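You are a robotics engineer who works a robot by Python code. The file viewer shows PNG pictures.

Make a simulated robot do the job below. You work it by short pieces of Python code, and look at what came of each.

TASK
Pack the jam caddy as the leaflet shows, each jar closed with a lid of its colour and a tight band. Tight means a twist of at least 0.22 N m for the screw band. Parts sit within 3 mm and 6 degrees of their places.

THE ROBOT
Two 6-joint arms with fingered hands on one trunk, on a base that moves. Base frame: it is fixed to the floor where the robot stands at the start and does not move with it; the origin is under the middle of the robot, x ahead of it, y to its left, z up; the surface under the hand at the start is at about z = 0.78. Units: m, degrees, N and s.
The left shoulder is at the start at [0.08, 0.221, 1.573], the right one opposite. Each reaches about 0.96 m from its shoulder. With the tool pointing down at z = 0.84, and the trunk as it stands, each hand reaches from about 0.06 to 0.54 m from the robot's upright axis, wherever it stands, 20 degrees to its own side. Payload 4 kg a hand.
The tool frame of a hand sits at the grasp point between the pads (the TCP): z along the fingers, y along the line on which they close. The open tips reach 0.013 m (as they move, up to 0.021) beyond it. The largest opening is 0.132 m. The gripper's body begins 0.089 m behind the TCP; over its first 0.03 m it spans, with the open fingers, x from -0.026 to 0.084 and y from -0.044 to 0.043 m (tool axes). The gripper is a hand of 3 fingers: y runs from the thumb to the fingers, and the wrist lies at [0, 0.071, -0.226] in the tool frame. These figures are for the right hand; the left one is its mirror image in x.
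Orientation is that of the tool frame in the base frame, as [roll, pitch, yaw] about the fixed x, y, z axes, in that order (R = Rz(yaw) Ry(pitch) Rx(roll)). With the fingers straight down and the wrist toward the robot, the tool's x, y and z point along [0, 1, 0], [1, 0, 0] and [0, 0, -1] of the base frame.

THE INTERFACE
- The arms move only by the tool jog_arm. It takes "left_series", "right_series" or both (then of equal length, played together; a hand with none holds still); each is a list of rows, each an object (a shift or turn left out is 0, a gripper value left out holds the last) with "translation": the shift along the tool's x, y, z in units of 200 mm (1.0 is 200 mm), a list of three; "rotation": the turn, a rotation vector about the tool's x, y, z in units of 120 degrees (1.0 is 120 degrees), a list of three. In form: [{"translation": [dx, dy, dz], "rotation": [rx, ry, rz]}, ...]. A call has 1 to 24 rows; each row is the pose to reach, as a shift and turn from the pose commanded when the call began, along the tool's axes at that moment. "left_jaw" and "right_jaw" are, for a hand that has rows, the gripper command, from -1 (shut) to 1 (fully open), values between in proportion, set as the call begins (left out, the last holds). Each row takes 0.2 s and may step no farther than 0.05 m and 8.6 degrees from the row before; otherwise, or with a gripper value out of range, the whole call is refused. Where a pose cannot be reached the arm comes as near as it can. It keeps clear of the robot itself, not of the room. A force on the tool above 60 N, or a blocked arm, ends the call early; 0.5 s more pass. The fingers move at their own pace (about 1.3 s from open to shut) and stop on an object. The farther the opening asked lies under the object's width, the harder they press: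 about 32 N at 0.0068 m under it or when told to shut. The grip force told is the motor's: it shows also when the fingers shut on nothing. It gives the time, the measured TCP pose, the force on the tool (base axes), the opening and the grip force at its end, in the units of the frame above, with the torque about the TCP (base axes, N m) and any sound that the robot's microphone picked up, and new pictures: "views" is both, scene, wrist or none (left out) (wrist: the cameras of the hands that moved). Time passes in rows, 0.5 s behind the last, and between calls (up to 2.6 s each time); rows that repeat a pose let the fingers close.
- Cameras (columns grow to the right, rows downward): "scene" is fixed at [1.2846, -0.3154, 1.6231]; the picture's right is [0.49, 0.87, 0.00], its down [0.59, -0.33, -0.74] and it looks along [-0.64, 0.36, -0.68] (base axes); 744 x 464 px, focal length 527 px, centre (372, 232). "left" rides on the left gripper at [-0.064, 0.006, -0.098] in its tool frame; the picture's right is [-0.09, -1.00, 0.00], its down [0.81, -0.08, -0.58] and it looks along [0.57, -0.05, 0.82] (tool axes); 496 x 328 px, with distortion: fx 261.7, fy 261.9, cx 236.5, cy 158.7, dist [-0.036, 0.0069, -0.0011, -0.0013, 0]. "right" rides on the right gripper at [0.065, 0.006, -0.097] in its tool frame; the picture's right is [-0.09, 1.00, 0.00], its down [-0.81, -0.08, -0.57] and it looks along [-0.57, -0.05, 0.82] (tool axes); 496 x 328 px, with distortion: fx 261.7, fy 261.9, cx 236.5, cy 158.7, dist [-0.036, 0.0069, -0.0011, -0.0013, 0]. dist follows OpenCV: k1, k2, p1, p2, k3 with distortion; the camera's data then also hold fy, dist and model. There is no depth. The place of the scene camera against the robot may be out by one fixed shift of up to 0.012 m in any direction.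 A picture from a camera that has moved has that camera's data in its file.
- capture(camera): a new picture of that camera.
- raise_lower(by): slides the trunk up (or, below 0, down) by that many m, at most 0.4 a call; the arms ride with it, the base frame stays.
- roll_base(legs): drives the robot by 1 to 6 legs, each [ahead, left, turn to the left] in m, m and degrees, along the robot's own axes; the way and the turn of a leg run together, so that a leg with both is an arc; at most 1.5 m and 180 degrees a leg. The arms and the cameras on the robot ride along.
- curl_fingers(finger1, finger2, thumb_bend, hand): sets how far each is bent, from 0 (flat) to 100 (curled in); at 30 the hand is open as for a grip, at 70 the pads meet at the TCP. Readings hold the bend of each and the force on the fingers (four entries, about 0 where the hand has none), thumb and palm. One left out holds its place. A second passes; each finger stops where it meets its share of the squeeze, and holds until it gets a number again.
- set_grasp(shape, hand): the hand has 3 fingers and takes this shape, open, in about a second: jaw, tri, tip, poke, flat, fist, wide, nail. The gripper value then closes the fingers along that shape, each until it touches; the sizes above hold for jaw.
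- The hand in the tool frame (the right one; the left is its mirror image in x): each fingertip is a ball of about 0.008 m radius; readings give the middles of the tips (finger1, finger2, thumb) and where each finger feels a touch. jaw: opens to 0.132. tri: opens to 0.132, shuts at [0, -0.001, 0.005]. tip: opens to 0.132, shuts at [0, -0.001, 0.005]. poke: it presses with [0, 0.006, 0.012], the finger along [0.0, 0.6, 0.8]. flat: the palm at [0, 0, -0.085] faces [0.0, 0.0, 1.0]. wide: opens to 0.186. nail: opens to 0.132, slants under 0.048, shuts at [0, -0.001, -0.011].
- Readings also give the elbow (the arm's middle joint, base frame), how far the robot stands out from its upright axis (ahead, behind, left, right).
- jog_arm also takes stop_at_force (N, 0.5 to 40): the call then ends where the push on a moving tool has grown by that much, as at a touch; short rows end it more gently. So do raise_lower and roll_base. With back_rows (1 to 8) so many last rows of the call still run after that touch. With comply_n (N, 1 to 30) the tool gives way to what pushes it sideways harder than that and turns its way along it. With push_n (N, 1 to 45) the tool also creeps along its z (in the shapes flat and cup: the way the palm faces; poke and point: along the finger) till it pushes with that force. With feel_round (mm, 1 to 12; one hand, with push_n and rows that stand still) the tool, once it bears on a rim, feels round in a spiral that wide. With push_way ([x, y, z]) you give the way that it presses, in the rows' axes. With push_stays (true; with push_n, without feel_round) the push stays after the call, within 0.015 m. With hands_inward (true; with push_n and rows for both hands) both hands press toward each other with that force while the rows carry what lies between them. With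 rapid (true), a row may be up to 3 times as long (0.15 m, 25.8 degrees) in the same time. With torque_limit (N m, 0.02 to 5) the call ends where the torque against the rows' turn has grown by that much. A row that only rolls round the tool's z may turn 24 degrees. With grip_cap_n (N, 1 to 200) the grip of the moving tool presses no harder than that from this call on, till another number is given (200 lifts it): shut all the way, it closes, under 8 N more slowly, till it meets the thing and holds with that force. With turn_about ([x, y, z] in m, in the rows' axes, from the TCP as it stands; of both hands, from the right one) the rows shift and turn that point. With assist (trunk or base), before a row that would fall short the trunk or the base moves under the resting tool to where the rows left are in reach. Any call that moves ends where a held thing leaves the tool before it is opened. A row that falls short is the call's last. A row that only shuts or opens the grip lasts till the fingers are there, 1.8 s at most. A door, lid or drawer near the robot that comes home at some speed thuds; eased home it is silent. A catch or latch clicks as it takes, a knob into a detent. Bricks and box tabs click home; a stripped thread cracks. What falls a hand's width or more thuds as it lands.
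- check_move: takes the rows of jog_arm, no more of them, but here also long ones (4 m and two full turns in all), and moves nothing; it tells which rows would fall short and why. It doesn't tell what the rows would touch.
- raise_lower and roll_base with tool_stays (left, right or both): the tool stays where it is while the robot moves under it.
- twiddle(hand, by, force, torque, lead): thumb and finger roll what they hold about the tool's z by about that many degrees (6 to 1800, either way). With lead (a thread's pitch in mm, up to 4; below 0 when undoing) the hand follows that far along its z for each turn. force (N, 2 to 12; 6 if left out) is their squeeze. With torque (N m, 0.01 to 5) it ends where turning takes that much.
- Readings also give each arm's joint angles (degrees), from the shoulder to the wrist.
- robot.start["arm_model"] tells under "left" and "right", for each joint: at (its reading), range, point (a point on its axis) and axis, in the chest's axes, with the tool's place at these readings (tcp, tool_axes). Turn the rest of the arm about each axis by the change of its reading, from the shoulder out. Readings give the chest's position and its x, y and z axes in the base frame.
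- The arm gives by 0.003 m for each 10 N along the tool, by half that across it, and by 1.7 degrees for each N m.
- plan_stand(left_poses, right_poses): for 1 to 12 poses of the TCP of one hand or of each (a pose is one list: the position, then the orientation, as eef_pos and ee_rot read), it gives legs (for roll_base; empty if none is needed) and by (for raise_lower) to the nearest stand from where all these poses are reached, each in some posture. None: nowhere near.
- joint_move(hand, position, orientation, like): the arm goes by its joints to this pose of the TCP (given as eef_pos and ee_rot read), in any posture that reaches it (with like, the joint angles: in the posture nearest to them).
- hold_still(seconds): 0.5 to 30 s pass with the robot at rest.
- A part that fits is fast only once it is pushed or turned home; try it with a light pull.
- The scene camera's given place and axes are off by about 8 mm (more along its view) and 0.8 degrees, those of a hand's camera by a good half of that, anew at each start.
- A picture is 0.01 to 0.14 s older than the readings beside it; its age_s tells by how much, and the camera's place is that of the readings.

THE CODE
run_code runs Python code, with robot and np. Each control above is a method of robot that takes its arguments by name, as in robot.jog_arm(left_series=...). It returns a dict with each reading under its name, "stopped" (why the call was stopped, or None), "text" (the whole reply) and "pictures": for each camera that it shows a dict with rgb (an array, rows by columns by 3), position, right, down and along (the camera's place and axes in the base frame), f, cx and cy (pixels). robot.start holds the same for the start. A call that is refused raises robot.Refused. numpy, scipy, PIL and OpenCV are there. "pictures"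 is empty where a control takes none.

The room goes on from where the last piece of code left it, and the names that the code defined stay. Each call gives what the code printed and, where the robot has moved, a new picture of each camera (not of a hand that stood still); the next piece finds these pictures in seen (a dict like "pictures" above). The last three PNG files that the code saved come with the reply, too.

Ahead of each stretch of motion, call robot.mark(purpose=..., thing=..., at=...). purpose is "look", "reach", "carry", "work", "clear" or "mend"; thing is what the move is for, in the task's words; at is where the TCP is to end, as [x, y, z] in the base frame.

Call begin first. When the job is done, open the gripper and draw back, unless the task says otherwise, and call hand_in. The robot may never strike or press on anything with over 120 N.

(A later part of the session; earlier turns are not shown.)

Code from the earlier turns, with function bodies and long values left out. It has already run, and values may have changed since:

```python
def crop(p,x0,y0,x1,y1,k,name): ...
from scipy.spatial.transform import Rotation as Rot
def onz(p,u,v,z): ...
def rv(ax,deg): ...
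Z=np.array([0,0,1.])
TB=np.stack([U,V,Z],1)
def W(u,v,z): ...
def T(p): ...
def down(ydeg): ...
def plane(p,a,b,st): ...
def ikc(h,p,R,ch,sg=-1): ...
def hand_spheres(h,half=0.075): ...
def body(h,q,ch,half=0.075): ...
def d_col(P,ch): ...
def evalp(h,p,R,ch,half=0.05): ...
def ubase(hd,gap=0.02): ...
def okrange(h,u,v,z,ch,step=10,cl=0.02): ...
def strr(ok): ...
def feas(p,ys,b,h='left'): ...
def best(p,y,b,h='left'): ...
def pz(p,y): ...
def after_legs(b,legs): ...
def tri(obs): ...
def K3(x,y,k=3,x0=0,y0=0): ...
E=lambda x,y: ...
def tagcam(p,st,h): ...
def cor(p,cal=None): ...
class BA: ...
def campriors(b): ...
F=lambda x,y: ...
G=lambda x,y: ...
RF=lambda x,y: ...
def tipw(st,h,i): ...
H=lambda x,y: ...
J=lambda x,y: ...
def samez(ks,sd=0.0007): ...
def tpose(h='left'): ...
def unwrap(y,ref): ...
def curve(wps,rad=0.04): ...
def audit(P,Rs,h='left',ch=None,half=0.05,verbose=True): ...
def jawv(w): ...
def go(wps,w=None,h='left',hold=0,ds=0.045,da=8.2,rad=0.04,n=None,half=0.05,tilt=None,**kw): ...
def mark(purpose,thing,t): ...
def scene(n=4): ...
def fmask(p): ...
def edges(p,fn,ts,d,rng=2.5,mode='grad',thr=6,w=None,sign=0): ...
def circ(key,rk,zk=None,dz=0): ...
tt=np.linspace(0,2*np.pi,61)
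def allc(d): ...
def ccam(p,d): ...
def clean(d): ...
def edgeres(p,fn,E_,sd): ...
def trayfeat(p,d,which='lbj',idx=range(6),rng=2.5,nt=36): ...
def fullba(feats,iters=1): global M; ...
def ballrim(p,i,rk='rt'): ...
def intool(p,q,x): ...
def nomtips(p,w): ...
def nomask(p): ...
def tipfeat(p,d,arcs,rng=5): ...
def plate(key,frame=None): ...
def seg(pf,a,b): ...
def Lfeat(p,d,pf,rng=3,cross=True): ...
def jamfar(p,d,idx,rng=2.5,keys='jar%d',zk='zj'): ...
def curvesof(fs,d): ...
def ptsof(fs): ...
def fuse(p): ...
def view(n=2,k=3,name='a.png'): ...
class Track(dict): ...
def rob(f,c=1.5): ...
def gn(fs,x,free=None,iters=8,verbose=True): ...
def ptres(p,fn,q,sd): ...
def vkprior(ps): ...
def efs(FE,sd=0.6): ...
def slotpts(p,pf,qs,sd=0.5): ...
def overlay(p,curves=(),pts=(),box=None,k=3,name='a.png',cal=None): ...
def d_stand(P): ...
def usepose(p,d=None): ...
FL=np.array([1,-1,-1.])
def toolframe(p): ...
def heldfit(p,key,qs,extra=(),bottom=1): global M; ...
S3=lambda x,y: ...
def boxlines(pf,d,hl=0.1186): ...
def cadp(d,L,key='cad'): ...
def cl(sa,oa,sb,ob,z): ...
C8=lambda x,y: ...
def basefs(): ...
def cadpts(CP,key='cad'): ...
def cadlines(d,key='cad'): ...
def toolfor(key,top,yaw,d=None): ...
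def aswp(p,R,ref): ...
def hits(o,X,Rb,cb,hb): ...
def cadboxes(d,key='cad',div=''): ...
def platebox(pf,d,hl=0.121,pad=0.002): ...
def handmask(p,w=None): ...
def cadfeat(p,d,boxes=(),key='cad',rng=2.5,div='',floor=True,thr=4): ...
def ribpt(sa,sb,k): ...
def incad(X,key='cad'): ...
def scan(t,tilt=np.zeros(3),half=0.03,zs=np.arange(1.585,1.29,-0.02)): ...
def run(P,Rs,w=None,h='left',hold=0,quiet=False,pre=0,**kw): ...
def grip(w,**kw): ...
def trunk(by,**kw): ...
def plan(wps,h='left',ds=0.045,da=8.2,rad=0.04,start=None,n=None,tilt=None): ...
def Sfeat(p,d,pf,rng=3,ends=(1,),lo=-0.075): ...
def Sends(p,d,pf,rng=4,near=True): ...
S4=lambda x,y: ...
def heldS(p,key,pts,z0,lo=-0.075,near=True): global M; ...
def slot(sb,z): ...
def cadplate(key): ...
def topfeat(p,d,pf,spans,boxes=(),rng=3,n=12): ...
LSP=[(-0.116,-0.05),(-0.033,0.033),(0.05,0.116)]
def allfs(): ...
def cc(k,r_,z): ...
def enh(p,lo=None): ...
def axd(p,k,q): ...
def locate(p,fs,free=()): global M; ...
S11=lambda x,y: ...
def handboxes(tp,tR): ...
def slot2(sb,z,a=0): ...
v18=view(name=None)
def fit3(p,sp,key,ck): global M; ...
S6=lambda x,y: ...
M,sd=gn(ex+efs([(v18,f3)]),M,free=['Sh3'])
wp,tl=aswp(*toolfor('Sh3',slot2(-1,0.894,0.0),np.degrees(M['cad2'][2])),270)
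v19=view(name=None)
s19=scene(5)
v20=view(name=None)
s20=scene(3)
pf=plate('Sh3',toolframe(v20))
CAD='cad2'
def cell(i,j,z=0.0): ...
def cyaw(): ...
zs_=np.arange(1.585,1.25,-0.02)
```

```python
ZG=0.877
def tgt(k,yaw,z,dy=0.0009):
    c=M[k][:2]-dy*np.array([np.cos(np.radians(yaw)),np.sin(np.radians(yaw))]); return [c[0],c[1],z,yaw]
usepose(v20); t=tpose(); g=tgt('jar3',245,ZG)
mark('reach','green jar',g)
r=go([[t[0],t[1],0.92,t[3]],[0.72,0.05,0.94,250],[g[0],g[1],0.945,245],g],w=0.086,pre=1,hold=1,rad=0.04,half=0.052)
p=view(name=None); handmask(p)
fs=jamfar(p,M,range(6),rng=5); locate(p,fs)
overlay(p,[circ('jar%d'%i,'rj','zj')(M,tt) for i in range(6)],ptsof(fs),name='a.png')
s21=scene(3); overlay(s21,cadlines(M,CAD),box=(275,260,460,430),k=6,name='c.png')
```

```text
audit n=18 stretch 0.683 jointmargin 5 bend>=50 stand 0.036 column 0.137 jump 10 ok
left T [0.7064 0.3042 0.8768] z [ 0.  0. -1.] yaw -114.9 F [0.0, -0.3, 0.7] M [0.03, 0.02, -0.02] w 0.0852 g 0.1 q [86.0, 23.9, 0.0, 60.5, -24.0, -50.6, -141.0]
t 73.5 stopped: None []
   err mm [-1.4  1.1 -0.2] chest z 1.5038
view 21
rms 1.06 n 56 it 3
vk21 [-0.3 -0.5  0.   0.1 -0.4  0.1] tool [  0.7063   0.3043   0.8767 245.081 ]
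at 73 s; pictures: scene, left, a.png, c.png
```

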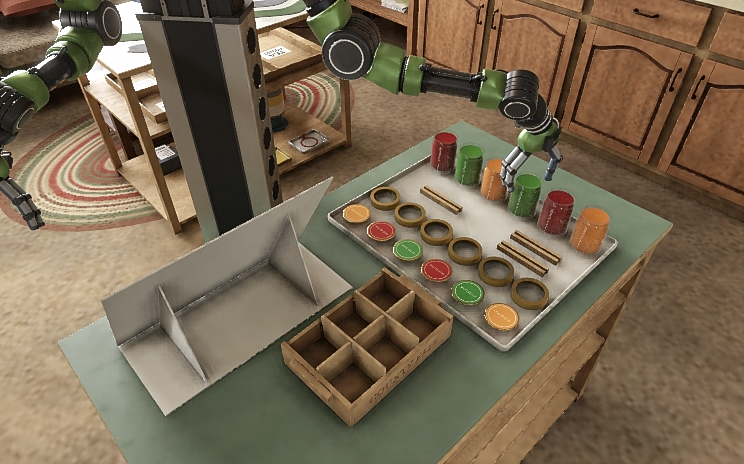

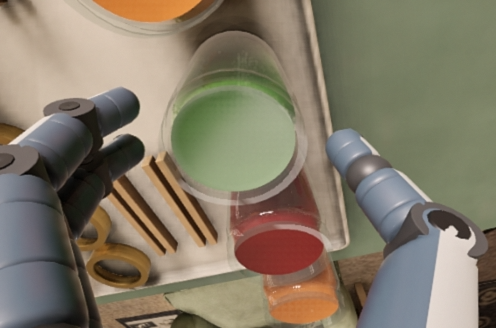

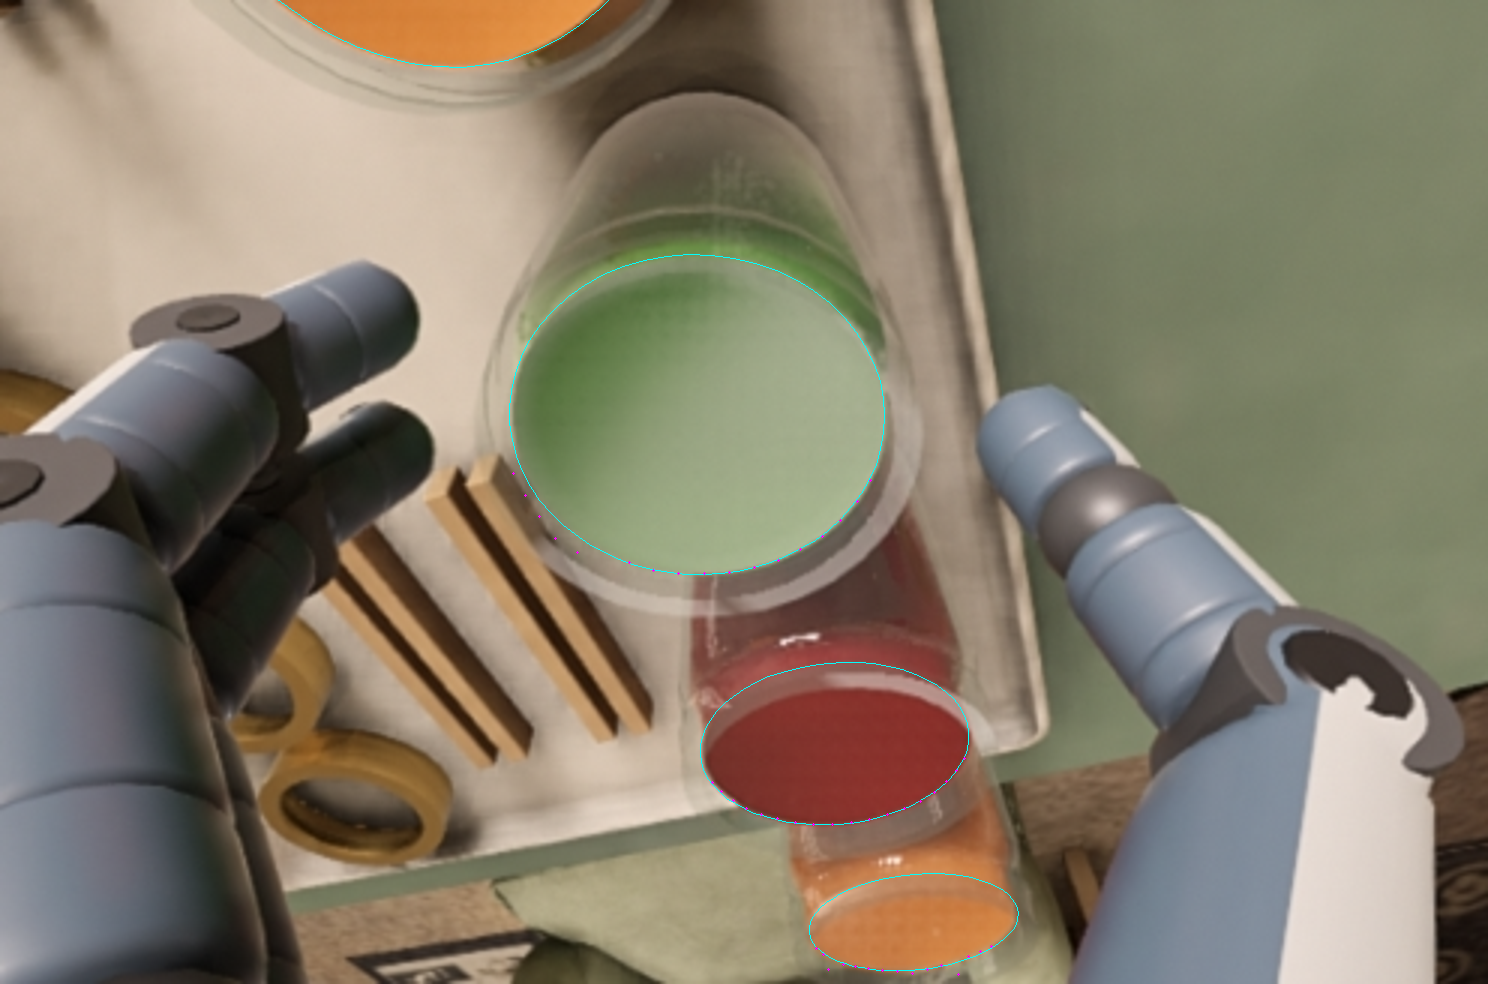

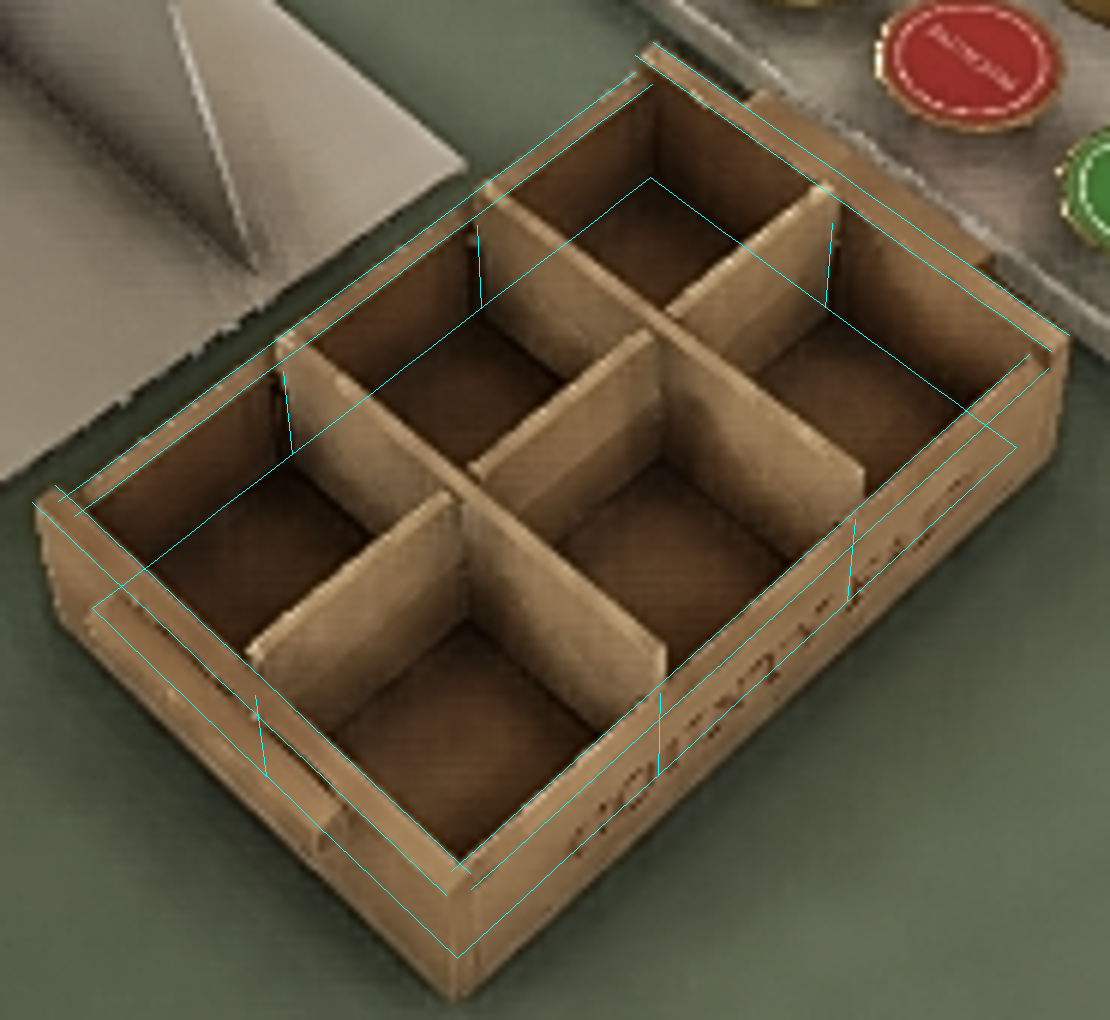

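```python
v21=p; c=ccam(p,dict(M))
for z in (0.880,0.881,0.882,0.883):
    print(z,[round(1000*np.linalg.norm(T(onz(c,*K3(*q),z))[:2]-M['jar3']),1) for q in [(700,616),(700,597),(690,272),(690,254),(922,440),(826,687),(826,663),(830,858)]][:5],[round(1000*np.linalg.norm(T(onz(c,*K3(*q),z))[:2]-M['jar4']),1) for q in [(845,688),(845,664),(835,857)]])
print('foot',[round(1000*np.linalg.norm(T(onz(c,*K3(*q),0.787))[:2]-M['jar3']),1) for q in [(700,92),(640,108),(770,112)]])
g=tgt('jar3',245,ZG)
r=go([g],w=0.04,n=1,hold=3,half=0.052); print(r['left_finger forces'],r['left_fingertips'])
assert r['left_gripper_force']>20
v22=view(name=None); handmask(v22); crop(v22,100,0,380,220,5,'a.png')
```

```text
0.88 [np.float64(33.6), np.float64(29.1), np.float64(27.7), np.float64(30.0), np.float64(32.9)] [np.float64(26.6), np.float64(33.3), np.float64(34.1)]
0.881 [np.float64(32.6), np.float64(28.1), np.float64(28.1), np.float64(30.4), np.float64(32.6)] [np.float64(27.8), np.float64(34.4), np.float64(32.2)]
0.882 [np.float64(31.5), np.float64(27.1), np.float64(28.5), np.float64(30.8), np.float64(32.4)] [np.float64(29.0), np.float64(35.6), np.float64(30.3)]
0.883 [np.float64(30.5), np.float64(26.1), np.float64(28.9), np.float64(31.1), np.float64(32.2)] [np.float64(30.3), np.float64(36.7), np.float64(28.4)]
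foot [np.float64(33.3), np.float64(33.1), np.float64(32.8)]
audit n=1 stretch 0.662 jointmargin 22 bend>=50 stand 0.215 column 0.142 jump 0 ok
left T [0.7075 0.3039 0.8772] z [-0.001 -0.002 -1.   ] yaw -114.9 F [-0.3, 0.0, 0.3] M [-0.06, -0.03, 0.01] w 0.0562 g 32.3 q [85.8, 23.9, 0.0, 60.5, -24.0, -50.7, -140.8]
t 75.1 stopped: None []
   err mm [-0.2  0.8  0.2] chest z 1.5038
[16.2, 17.2, 0.0, 0.1, 33.3, 0.1] [[-0.0122, 0.0372, 0.005], [0.012, 0.0372, 0.0056], [0.0002, -0.0356, 0.0032]]
view 22
at 75 s; pictures: scene, left, a.png
```

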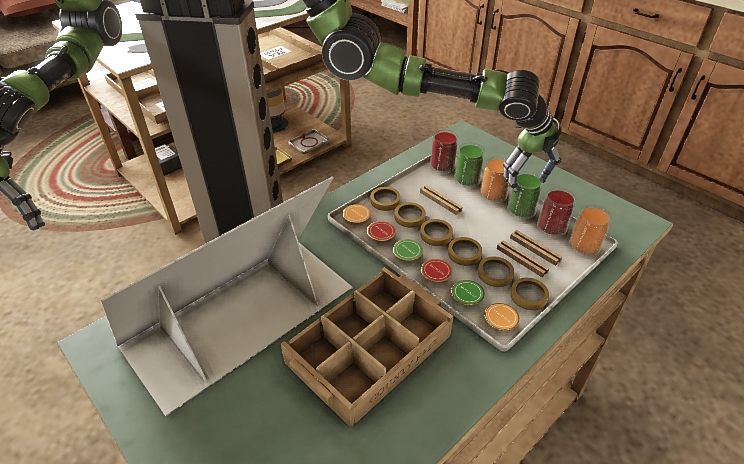

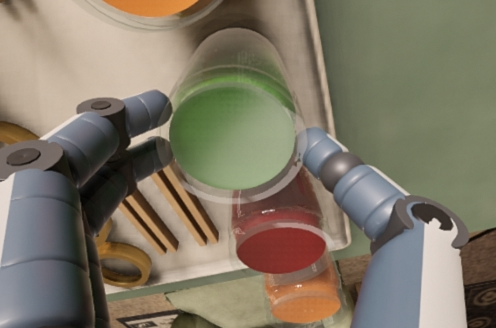

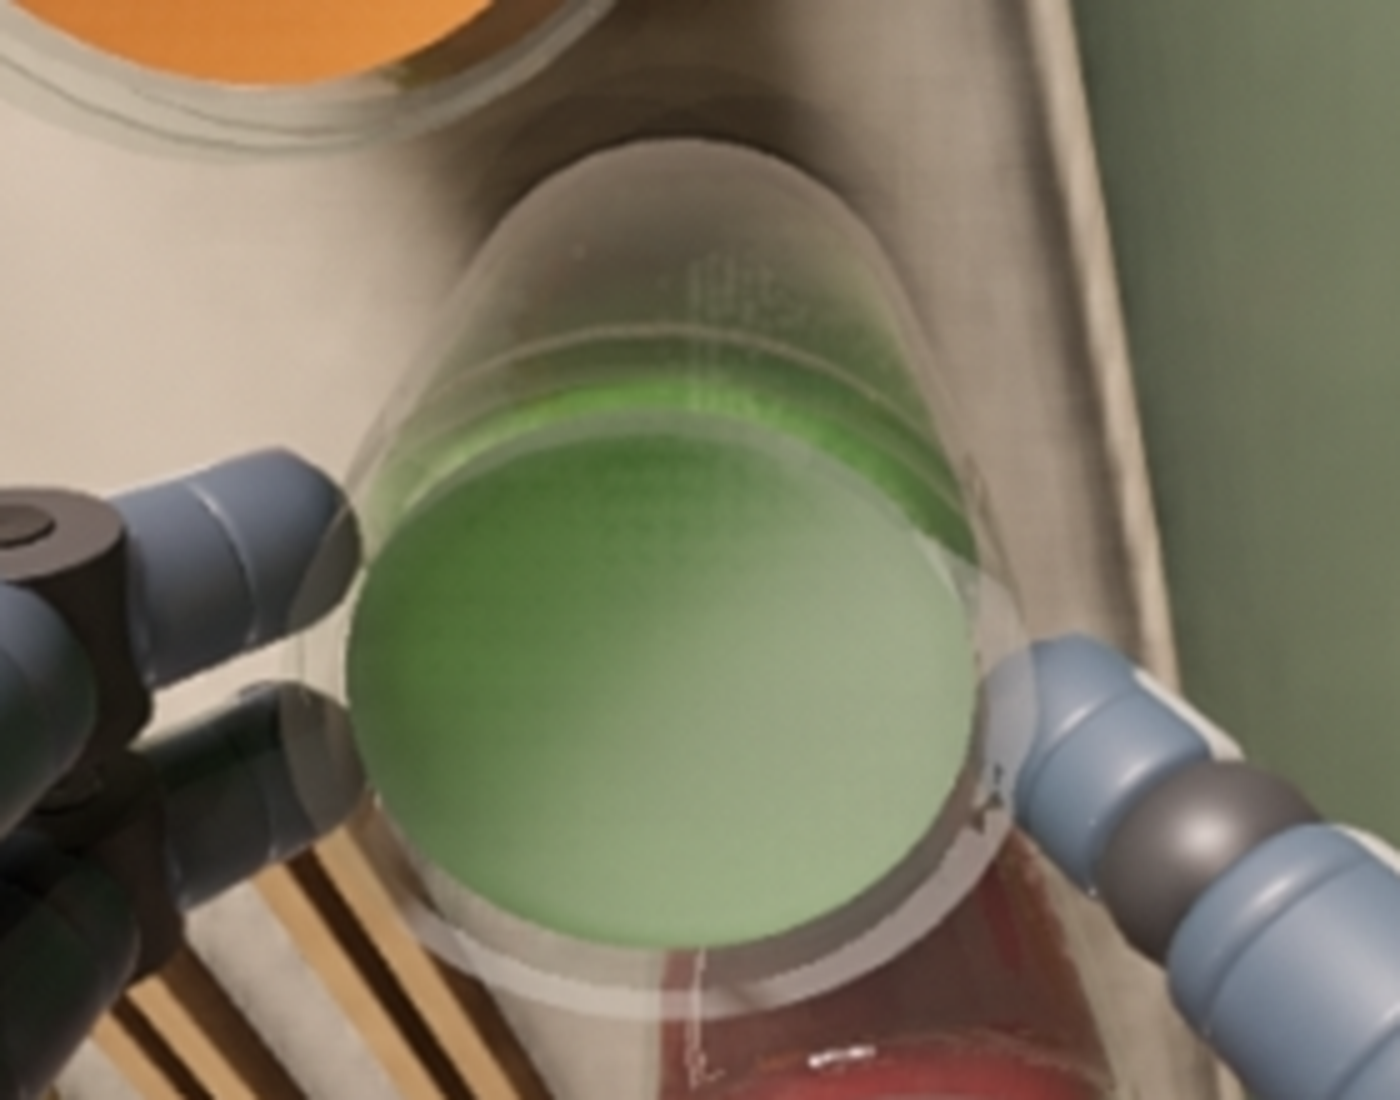

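```python
def heldc(p,key,r_,dz):
    fr=toolframe(p)
    def fn(d,t):
        c=d[key]; R=Rot.from_rotvec([c[3],c[4],0]).as_matrix(); rr=d[r_][0] if isinstance(r_,str) else r_
        return fr(d,np.stack([rr*np.cos(t),rr*np.sin(t),dz+0*t],1)@R.T+c[:3])
    return fn
def arc(a,b,n): return np.radians(np.linspace(a,b,n))
M['rfoot']=np.array([0.0332]); M['rro']=np.array([0.0318]); M['rri']=np.array([0.028])
def jarfeat(p,key,rng,foot=True):
    q=nomask(p); out=[]
    for fn,ts,kw in [(heldc(p,key,'rj',0),arc(-50,50,20),dict(thr=5)),(heldc(p,key,'rj',0),arc(-105,-75,6),dict(thr=5)),(heldc(p,key,'rj',0),arc(70,100,6),dict(thr=5)),(heldc(p,key,'rro',0.0062),arc(-35,35,12),dict(thr=3)),(heldc(p,key,'rri',0.0062),arc(150,210,10),dict(thr=2))]+([(heldc(p,key,'rfoot',-0.0885),arc(125,235,20),dict(thr=2.5))] if foot else []):
        e=edges(q,fn,ts,M,rng if ts[0]<2 else min(rng,2.5),'grad',**kw)
        if len(e[0])>2: out.append((fn,e))
    return out
def fitjar(p,key,z0=None,tp=0.01,foot=True,free=()):
    global M
    x0=M[key].copy()
    for rng in (4,2.5,1.8):
        fs=jarfeat(p,key,rng,foot); M,sd=gn([lambda d:(d[key]-x0)/[0.003,0.003,0.0008,tp,tp]]+efs([(p,fs)],0.6),M,free=[key]+list(free),verbose=False)
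    print(key,(M[key][:3]*1000).round(1),np.degrees(M[key][3:]).round(2),sum(len(e[0]) for f,e in fs)); return fs
M['Jh']=np.array([0,-0.0009,0.8753-ZG,0,0]); fs=fitjar(v22,'Jh',tp=0.002,free=['rro','rri','rfoot']); print(M['rro'],M['rri'],M['rfoot'])
overlay(v22,curvesof(fs,M),ptsof(fs),box=(100,0,380,220),k=4,name='b.png')
def jarwp(c,z,yaw,key='Jh',dz=-0.0885):
    "tool waypoint that puts the held thing's point dz under its origin over c"
    h=M[key]; o=(h[:3]+Rot.from_rotvec([h[3],h[4],0]).as_matrix()@[0,0,dz])*FL; o=T(down(yaw)@o); return [c[0]-o[0],c[1]-o[1],z,yaw]
YP=225+cyaw()
def carry(c,zhov=0.948,ztr=0.966,yaw=None,key='Jh',dz=-0.0885,lift=True):
    t=tpose(); w=jarwp(c,zhov,yaw or YP,key,dz); up=[[t[0],t[1],max(t[2],ztr-0.015),t[3]]] if lift else []
    f=0.12/np.hypot(w[0]-t[0],w[1]-t[1]); mid=[t[0]+(w[0]-t[0])*f*0.5,t[1]+(w[1]-t[1])*f,max(ztr,(t[2]*(1-f)+ztr*f)),t[3]+(w[3]-t[3])*f]
    return go(up+[mid,[w[0],w[1]+0.02,ztr,w[3]],w],hold=1,rad=0.035,half=0.04,ds=0.048)
def divfeat(p,boxes,rng=2.5):
    fs=[]
    for k,sp in (('Lc',LSP),('S1c',[(-0.075,-0.006),(0.006,0.075)]),('S2c',[(-0.075,-0.006),(0.006,0.075)])): fs+=topfeat(p,M,plate(k,lambda d,X:cadp(d,X,CAD)),sp,boxes,rng=rng,n=10)
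    return fs
M['S2c']=np.array([0,-0.0413,0.8483,0,0,0])
def cylbox(c,r_=0.036,z0=0.786,z1=0.885):
    return [(TB@rv(Z,a),W(c[0],c[1],(z0+z1)/2),np.array([r_,r_*0.42,(z1-z0)/2])) for a in (0,45,90,135)]
INCAD={}
def occl(p,held=None):
    b=[]
    for k in INCAD.values(): b+=cylbox(M[k][:2],0.037,0.786,0.887)
    if held is not None: b+=held
    return b
def heldjarbox(p,key='Jh'):
    c=T(toolframe(p)(M,M[key][:3]))[0]; return cylbox(c,0.036,c[2]-0.09,c[2]+0.008)
def locate_cad(p,bx,extra=lambda:[]):
    for rng in (3.5,2):
        fs=cadfeat(p,M,bx,key=CAD,div='L12',rng=rng,floor=False)+extra(); 
        globals()['M'],sd=gn(vkprior([p])+efs([(p,fs)],0.7),M,free=[p['vk']],verbose=False)
    usepose(p); print(p['vk'],(M[p['vk']]*1000).round(1),'n',sum(len(e[0]) for f,e in fs),'tool',tpose()); return fs
def jarerr(p,c,key='Jh'):
    o=[T(heldc(p,key,0.0,dz)(M,np.array([0.])))[0] for dz in (0,-0.0885)]; print('top err',((o[0][:2]-c[:2])*1000).round(1),'foot err',((o[1][:2]-c[:2])*1000).round(1),'jam z',o[0][2].round(4)); return o
usepose(v22); c=cell(1,2); mark('carry','green jar',[c[0],c[1],ZG])
r=carry(c)
p=view(name=None); handmask(p); fs=fitjar(p,'Jh'); f2=locate_cad(p,occl(p,heldjarbox(p))); jarerr(p,c)
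overlay(p,curvesof(fs,M)+cadlines(M,CAD),ptsof(fs+f2),name='a.png')
```

```text
Jh [ 0.5 -1.6 -1.4] [ 0.3 -0. ] 72
[0.0323] [0.0285] [0.034]
audit n=17 stretch 0.665 jointmargin 22 bend>=52 stand 0.075 column 0.136 jump 9 ok
left T [ 0.7875 -0.3123  0.948 ] z [ 0.002  0.    -1.   ] yaw -133.1 F [-0.7, 0.5, -4.4] M [0.04, -0.03, 0.0] w 0.0559 g 31.7 q [18.9, 31.1, 0.0, 60.9, -39.4, -83.9, -100.3]
t 79.0 stopped: None []
   err mm [-2.7 -2.7  0. ] chest z 1.5013
view 23
Jh [ 0.7 -1.8 -1.3] [1.21 1.22] 74
vk23 [ 0.1  0.8 -0.2  0.6 -0.2 -0.2] n 41 tool [  0.7883  -0.3113   0.9478 226.8144]
top err [-2.3 -2.4] foot err [-2.2  0.5] jam z 0.9464
at 79 s; pictures: scene, left, b.png, a.png
```

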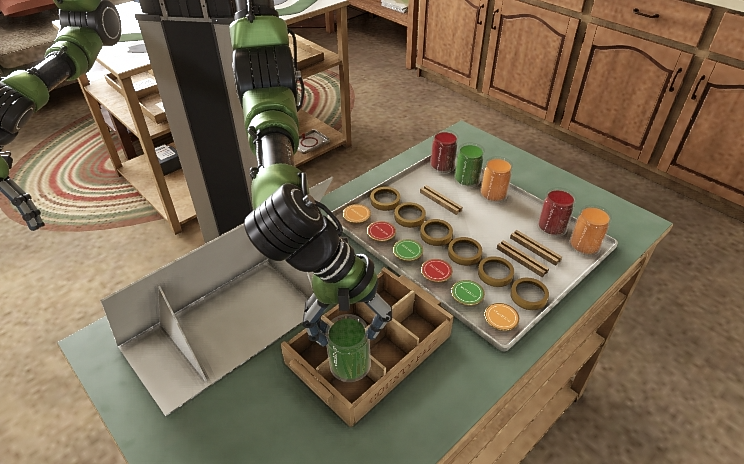

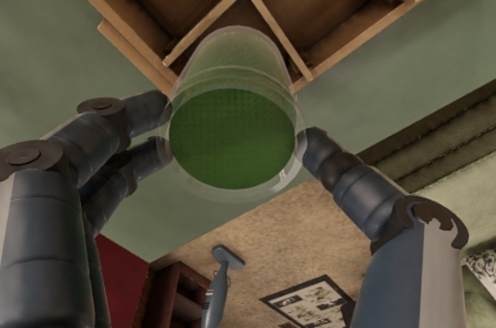

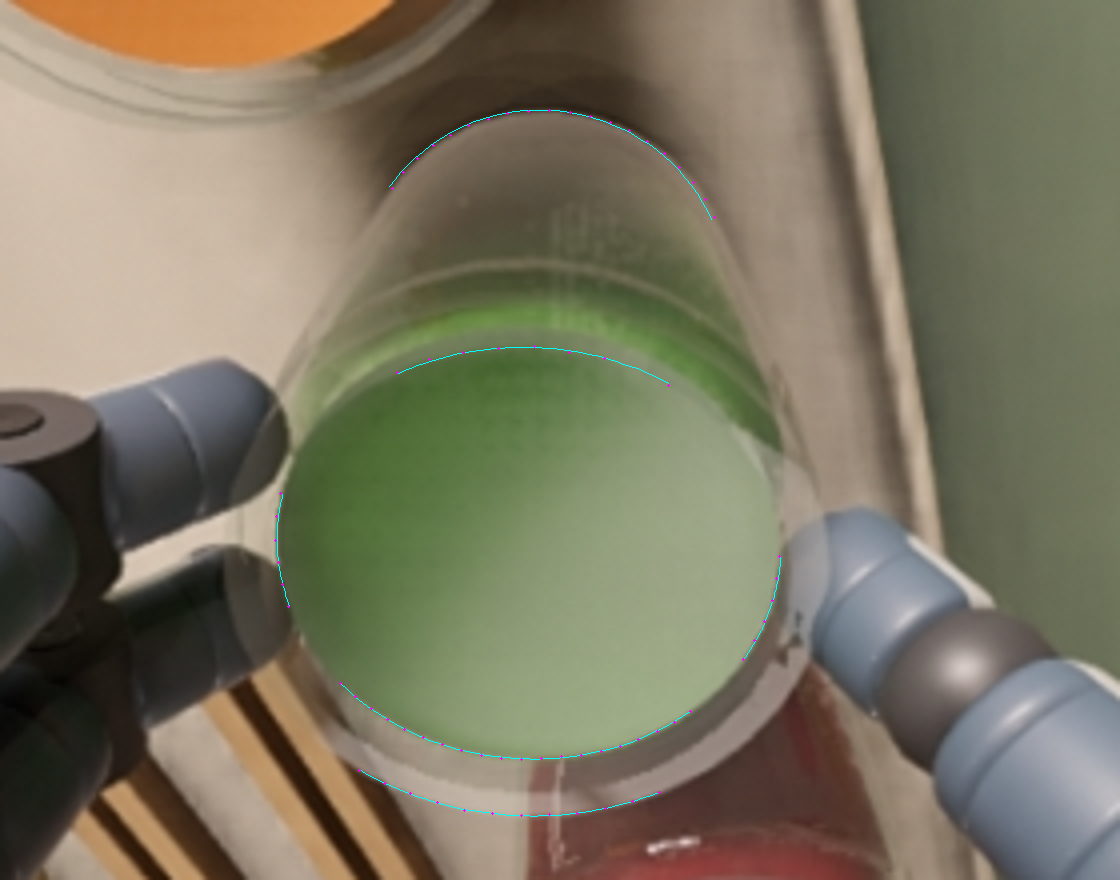

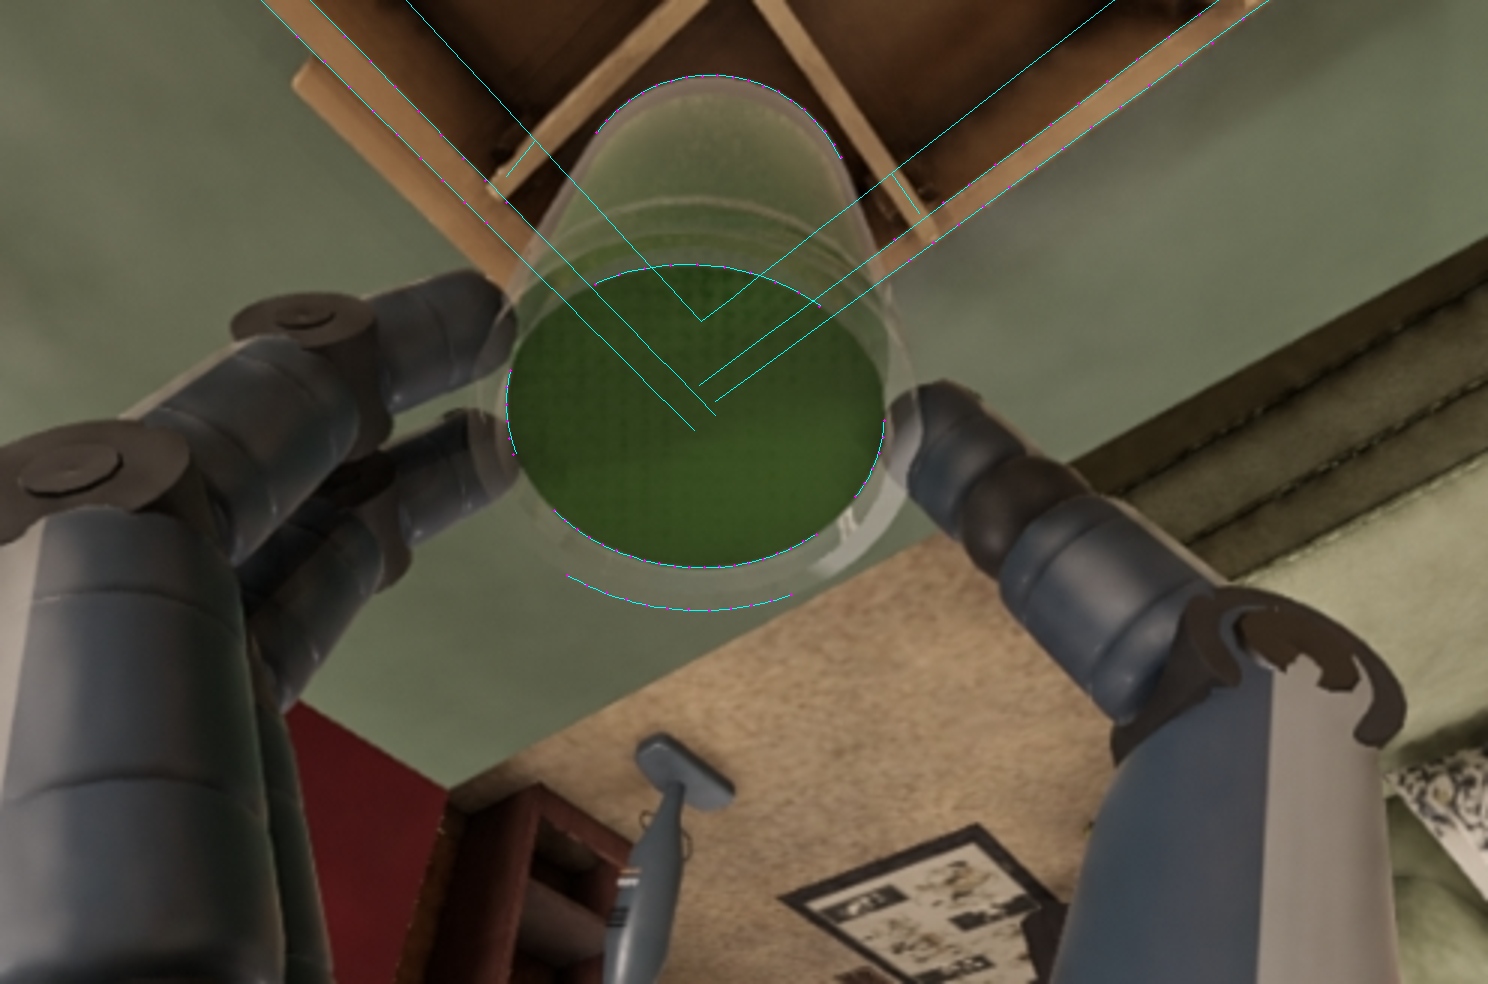

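```python
def roundwp(c,z,yaw,key):
    "waypoint and tilt that hold the round thing level with its origin at (c,z)"
    h=M[key]; Rl=Rot.from_rotvec([h[3],h[4],0]).as_matrix(); Rt=rv(Z,yaw+90)@Rl.T
    return aswp(W(*(np.array([c[0],c[1],z])-Rt@h[:3])),TB@Rt@np.diag(FL),yaw)
def setdown(c,z,key,yaw=None,F=3,ds=0.012,drop=0.004,half=0.04):
    t=tpose(); wp,tl=roundwp(c,z,t[3] if yaw is None else yaw,key); w0=list(wp); w0[2]=t[2]-drop
    P,Rs=plan([w0],tilt=tl,n=1); P2,Rs2=plan([wp],tilt=tl,ds=ds,start=(P[-1],Rs[-1]))
    P=np.r_[P,P2]; Rs=np.r_[Rs,Rs2]; assert audit(P,Rs,half=half)
    return run(P,Rs,stop_at_force=F)
r=setdown(c,0.871,'Jh')
p=view(name=None); handmask(p); fs=fitjar(p,'Jh',foot=False); f2=locate_cad(p,occl(p,heldjarbox(p))); jarerr(p,c)
overlay(p,curvesof(fs,M)+cadlines(M,CAD),ptsof(fs+f2),name='a.png')
```

```text
audit n=9 stretch 0.698 jointmargin 33 bend>=70 stand 0.067 column 0.160 jump 4 ok
left T [ 0.79   -0.3098  0.8762] z [-0.001 -0.035 -0.999] yaw -133.1 F [0.2, -0.1, -3.7] M [0.03, -0.01, 0.01] w 0.0559 g 32.3 q [19.8, 33.5, 0.0, 45.2, -39.4, -72.1, -91.9]
t 83.0 stopped: stopped in row 9 (left hand): the force on the tool changed by as much as was asked; the commanded pose now lies on the row's line, as far along as the tool got []
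   err mm [-0.6 -0.8  3.9] chest z 1.5012
view 24
Jh [ 0.6 -1.8 -1. ] [1.17 1.89] 54
vk24 [ 0.4  0.3  0.2  0.2 -0.3 -0.2] n 35 tool [  0.79    -0.3099   0.8764 226.8739]
top err [-0.7 -0.8] foot err [-1.7 -0.5] jam z 0.8755
at 83 s; pictures: scene, left, a.png
```

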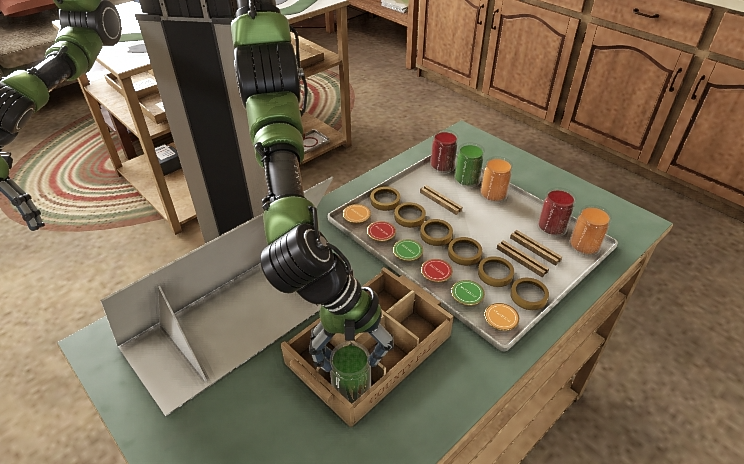

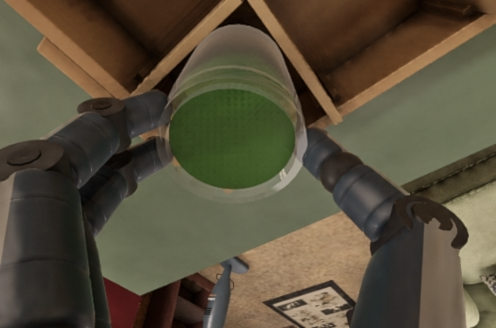

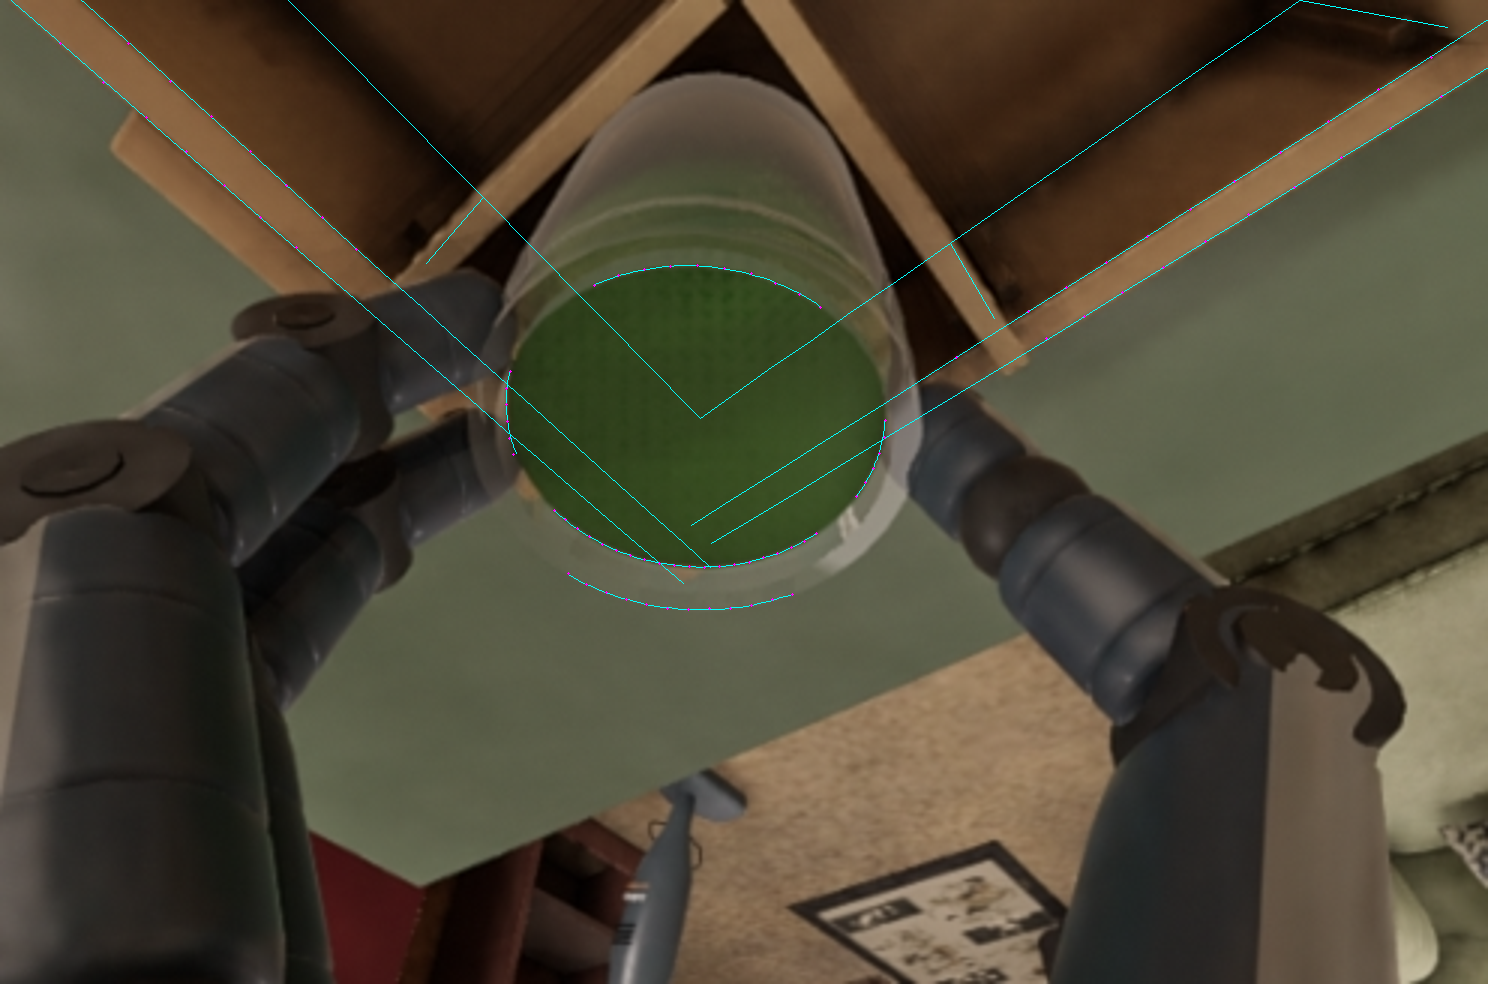

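```python
import inspect
print(tpose())
print({k:np.round(v,4) for k,v in M.items()})
```

```text
[  0.79    -0.3099   0.8764 226.8739]
{'scene': array([ 0.0016,  0.0167,  0.0085,  0.002 , -0.0049,  0.0012]), 'left': array([ 0.0015,  0.0027, -0.0003, -0.0075, -0.0064, -0.0023]), 'right': array([ 0.0004,  0.0056, -0.0051,  0.002 ,  0.0073,  0.0025]), 'lid0': array([ 0.4559, -0.0016]), 'band0': array([0.4559, 0.0915]), 'jar0': array([0.4566, 0.3024]), 'lid1': array([ 0.54  , -0.0017]), 'band1': array([0.5401, 0.0914]), 'jar1': array([0.5399, 0.3024]), 'lid2': array([ 0.6239, -0.0017]), 'band2': array([0.6239, 0.091 ]), 'jar2': array([0.6239, 0.303 ]), 'lid3': array([ 0.7074, -0.002 ]), 'band3': array([0.7081, 0.0909]), 'jar3': array([0.7074, 0.3023]), 'lid4': array([ 0.7915, -0.0022]), 'band4': array([0.7913, 0.0906]), 'jar4': array([0.7913, 0.3022]), 'lid5': array([ 0.8756, -0.0021]), 'band5': array([0.8755, 0.0908]), 'jar5': array([0.8757, 0.3032]), 'zl': array([0.8024]), 'zb': array([0.8023]), 'zj': array([0.8753]), 'rlw': array([0.0254]), 'rbi': array([0.0281]), 'rbo': array([0.0368]), 'rj': array([0.0283]), 'S1tn': array([0.6658, 0.3348, 0.8483]), 'S1tf': array([0.8167, 0.372 , 0.8482]), 'S2tn': array([0.6535, 0.3826, 0.8484]), 'S2tf': array([0.8054, 0.4207, 0.8482]), 'Ltf': array([0.6056, 0.3438, 0.8479]), 'st_bl': array([ 0.4463, -0.046 ,  0.7831]), 'st_br': array([ 0.546 , -0.4521,  0.7835]), 'st_rl': array([ 0.6293, -0.0015,  0.783 ]), 'st_rr': array([ 0.7306, -0.4062,  0.7836]), 'st_tl': array([ 0.5873, -0.0085,  1.0417]), 'st_tr': array([ 0.6884, -0.4165,  1.0418]), 'vk0': array([ 0.0001,  0.    , -0.0002,  0.0001, -0.0003, -0.0004]), 'vk1': array([-0.0002, -0.    ,  0.0002,  0.0005, -0.0015,  0.0003]), 'rt': array([0.0074]), 'rth': array([0.0087]), 'vk2': array([-0.0001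,  0.0002, -0.0001, -0.0006,  0.0005,  0.0007]), 'L': array([ 0.5514,  0.1879,  0.8483, -0.    ,  0.0006, -0.0017]), 'th': array([0.0025]), 'so': array([0.0467]), 'si': array([0.0359]), 'hl': array([0.1184]), 'vk3': array([ 0.0001,  0.0008, -0.0004,  0.001 ,  0.0011,  0.0007]), 'Lh': array([ 0.0011, -0.0014,  0.0101,  0.1042, -0.0026,  0.0022]), 'H': array([0.062]), 'cad': array([ 0.7428, -0.2293,  0.0277]), 'cA': array([0.0805]), 'cB': array([0.1217]), 'ws': array([0.0076]), 'we': array([0.0085]), 'ze': array([0.8405]), 'zs': array([0.8324]), 'zf': array([0.7855]), 'zt': array([0.7806]), 'zg': array([0.8275]), 'vk4': array([-0.    ,  0.0005, -0.0002,  0.0004, -0.    ,  0.0005]), 'vk5': array([-0.0003, -0.0003,  0.0001,  0.0001,  0.0002, -0.0003]), 'rib': array([0.0055, 0.0776, 0.8272, 0.0413]), 'vk6': array([ 0.0005,  0.0002, -0.0003,  0.0003, -0.0002, -0.0002]), 'vk7': array([-0.0005, -0.0008,  0.0004, -0.0008,  0.0001, -0.001 ]), 'S1': array([ 0.8057,  0.1645,  0.8484,  0.    ,  0.0002, -0.0007]), 'S2': array([ 0.8055,  0.2144,  0.8484, -0.0001, -0.0004,  0.0006]), 'hs': array([0.0783]), 'vk8': array([-0.0001, -0.0002, -0.0001, -0.    , -0.0001,  0.0002]), 'vk9': array([ 0.0001, -0.0004,  0.0003, -0.0005, -0.0003,  0.0001]), 'Sh': array([ 0.0345, -0.0013,  0.0102,  0.1228,  0.0044,  0.0033]), 'hb': array([0.0792]), 'vk10': array([ 0.0004,  0.0001,  0.0001,  0.0003, -0.0003, -0.0006]), 'Lc': array([ 0.0002,  0.    ,  0.8483, -0.    ,  0.    ,  1.5663]), 'vk11': array([0., 0., 0., 0., 0., 0.]), 'vk12': array([ 0.0006, -0.0005,  0.0002, -0.0008, -0.001 ,  0.0011]), 'vk13': array([-0.0004, -0.001 ,  0.    ,  0.0003, -0.0003,  0.0008]), 'vk14': array([0., 0., 0., 0., 0., 0.]), 'Sh2': array([ 0.0499, -0.0023,  0.0107,  0.1068,  0.0147, -0.0028]), 'vk15': array([-0.0002, -0.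    ,  0.0003,  0.0009, -0.0004, -0.0017]), 'S1c': array([0.    , 0.0413, 0.8483, 0.    , 0.    , 0.    ]), 'vk16': array([ 0.0002,  0.0008,  0.0002,  0.0002, -0.0004, -0.0009]), 'vk17': array([-0.0005,  0.0003, -0.0002,  0.0003,  0.    , -0.0003]), 'cad2': array([ 0.7454, -0.2296,  0.0377]), 'Sh3': array([ 0.0494, -0.001 ,  0.0136,  0.0926, -0.0518,  0.014 ]), 'cad0': array([ 0.7428, -0.2293,  0.0277]), 'vk18': array([-0.    ,  0.0001,  0.0004,  0.0001, -0.0013, -0.0001]), 'vk19': array([ 0.0003,  0.0006, -0.    ,  0.0003, -0.0013, -0.0004]), 'vk20': array([0., 0., 0., 0., 0., 0.]), 'cad1': array([ 0.7428, -0.2293,  0.0277]), 'vk21': array([-0.0003, -0.0005,  0.    ,  0.0001, -0.0004,  0.0001]), 'vk22': array([0., 0., 0., 0., 0., 0.]), 'rfoot': array([0.034]), 'rro': array([0.0323]), 'rri': array([0.0285]), 'Jh': array([ 0.0006, -0.0018, -0.001 ,  0.0205,  0.0331]), 'S2c': array([ 0.    , -0.0413,  0.8483,  0.    ,  0.    ,  0.    ]), 'vk23': array([ 0.0001,  0.0008, -0.0002,  0.0006, -0.0002, -0.0002]), 'vk24': array([ 0.0004,  0.0003,  0.0002,  0.0002, -0.0003, -0.0002])}
at 83 s; pictures: none, as the robot has not moved
```

```python
t=tpose()
print(scan(tgt('jar1',260,ZG)),'\n',scan([*cell(0,2)[:2],ZG,227],half=0.04),'\n',np.arange(1.585,1.29,-0.02))
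mark('clear','green jar',[t[0],t[1],t[2]+0.05])
r=go([[t[0],t[1],t[2]-0.0004,t[3]]],w=0.082,n=1,hold=1,half=0.045)
r=trunk(0.05)
p=view()
```

```text
99  99  99  99  99  99  99  99  99  99  99  99  99  99  99  
  47  46  40  32  26  19  13   8   2  -2  -8 -15 -21 -28 -33  
 [1.585 1.565 1.545 1.525 1.505 1.485 1.465 1.445 1.425 1.405 1.385 1.365 1.345 1.325 1.305]
audit n=1 stretch 0.699 jointmargin 38 bend>=72 stand 0.070 column 0.165 jump 0 ok
left T [ 0.791  -0.31    0.8777] z [ 0.002  0.005 -1.   ] yaw -133.1 F [0.8, 0.4, 0.3] M [0.01, 0.02, 0.02] w 0.0801 g 0.1 q [19.1, 34.8, 0.0, 42.3, -41.5, -72.4, -90.7]
t 84.6 stopped: None []
   err mm [ 1.  -0.1  1.7] chest z 1.5024
left T [ 0.7888 -0.3089  0.9249] z [ 0.002  0.005 -1.   ] yaw -133.1 F [0.2, -0.5, 0.6] M [0.02, -0.03, 0.05] w 0.0801 g 0.0 q [19.1, 34.8, 0.0, 42.3, -41.5, -72.4, -90.7]
t 85.9 stopped: None []
   chest z 1.5515
view 25
at 86 s; pictures: scene, right, left, a.png
```

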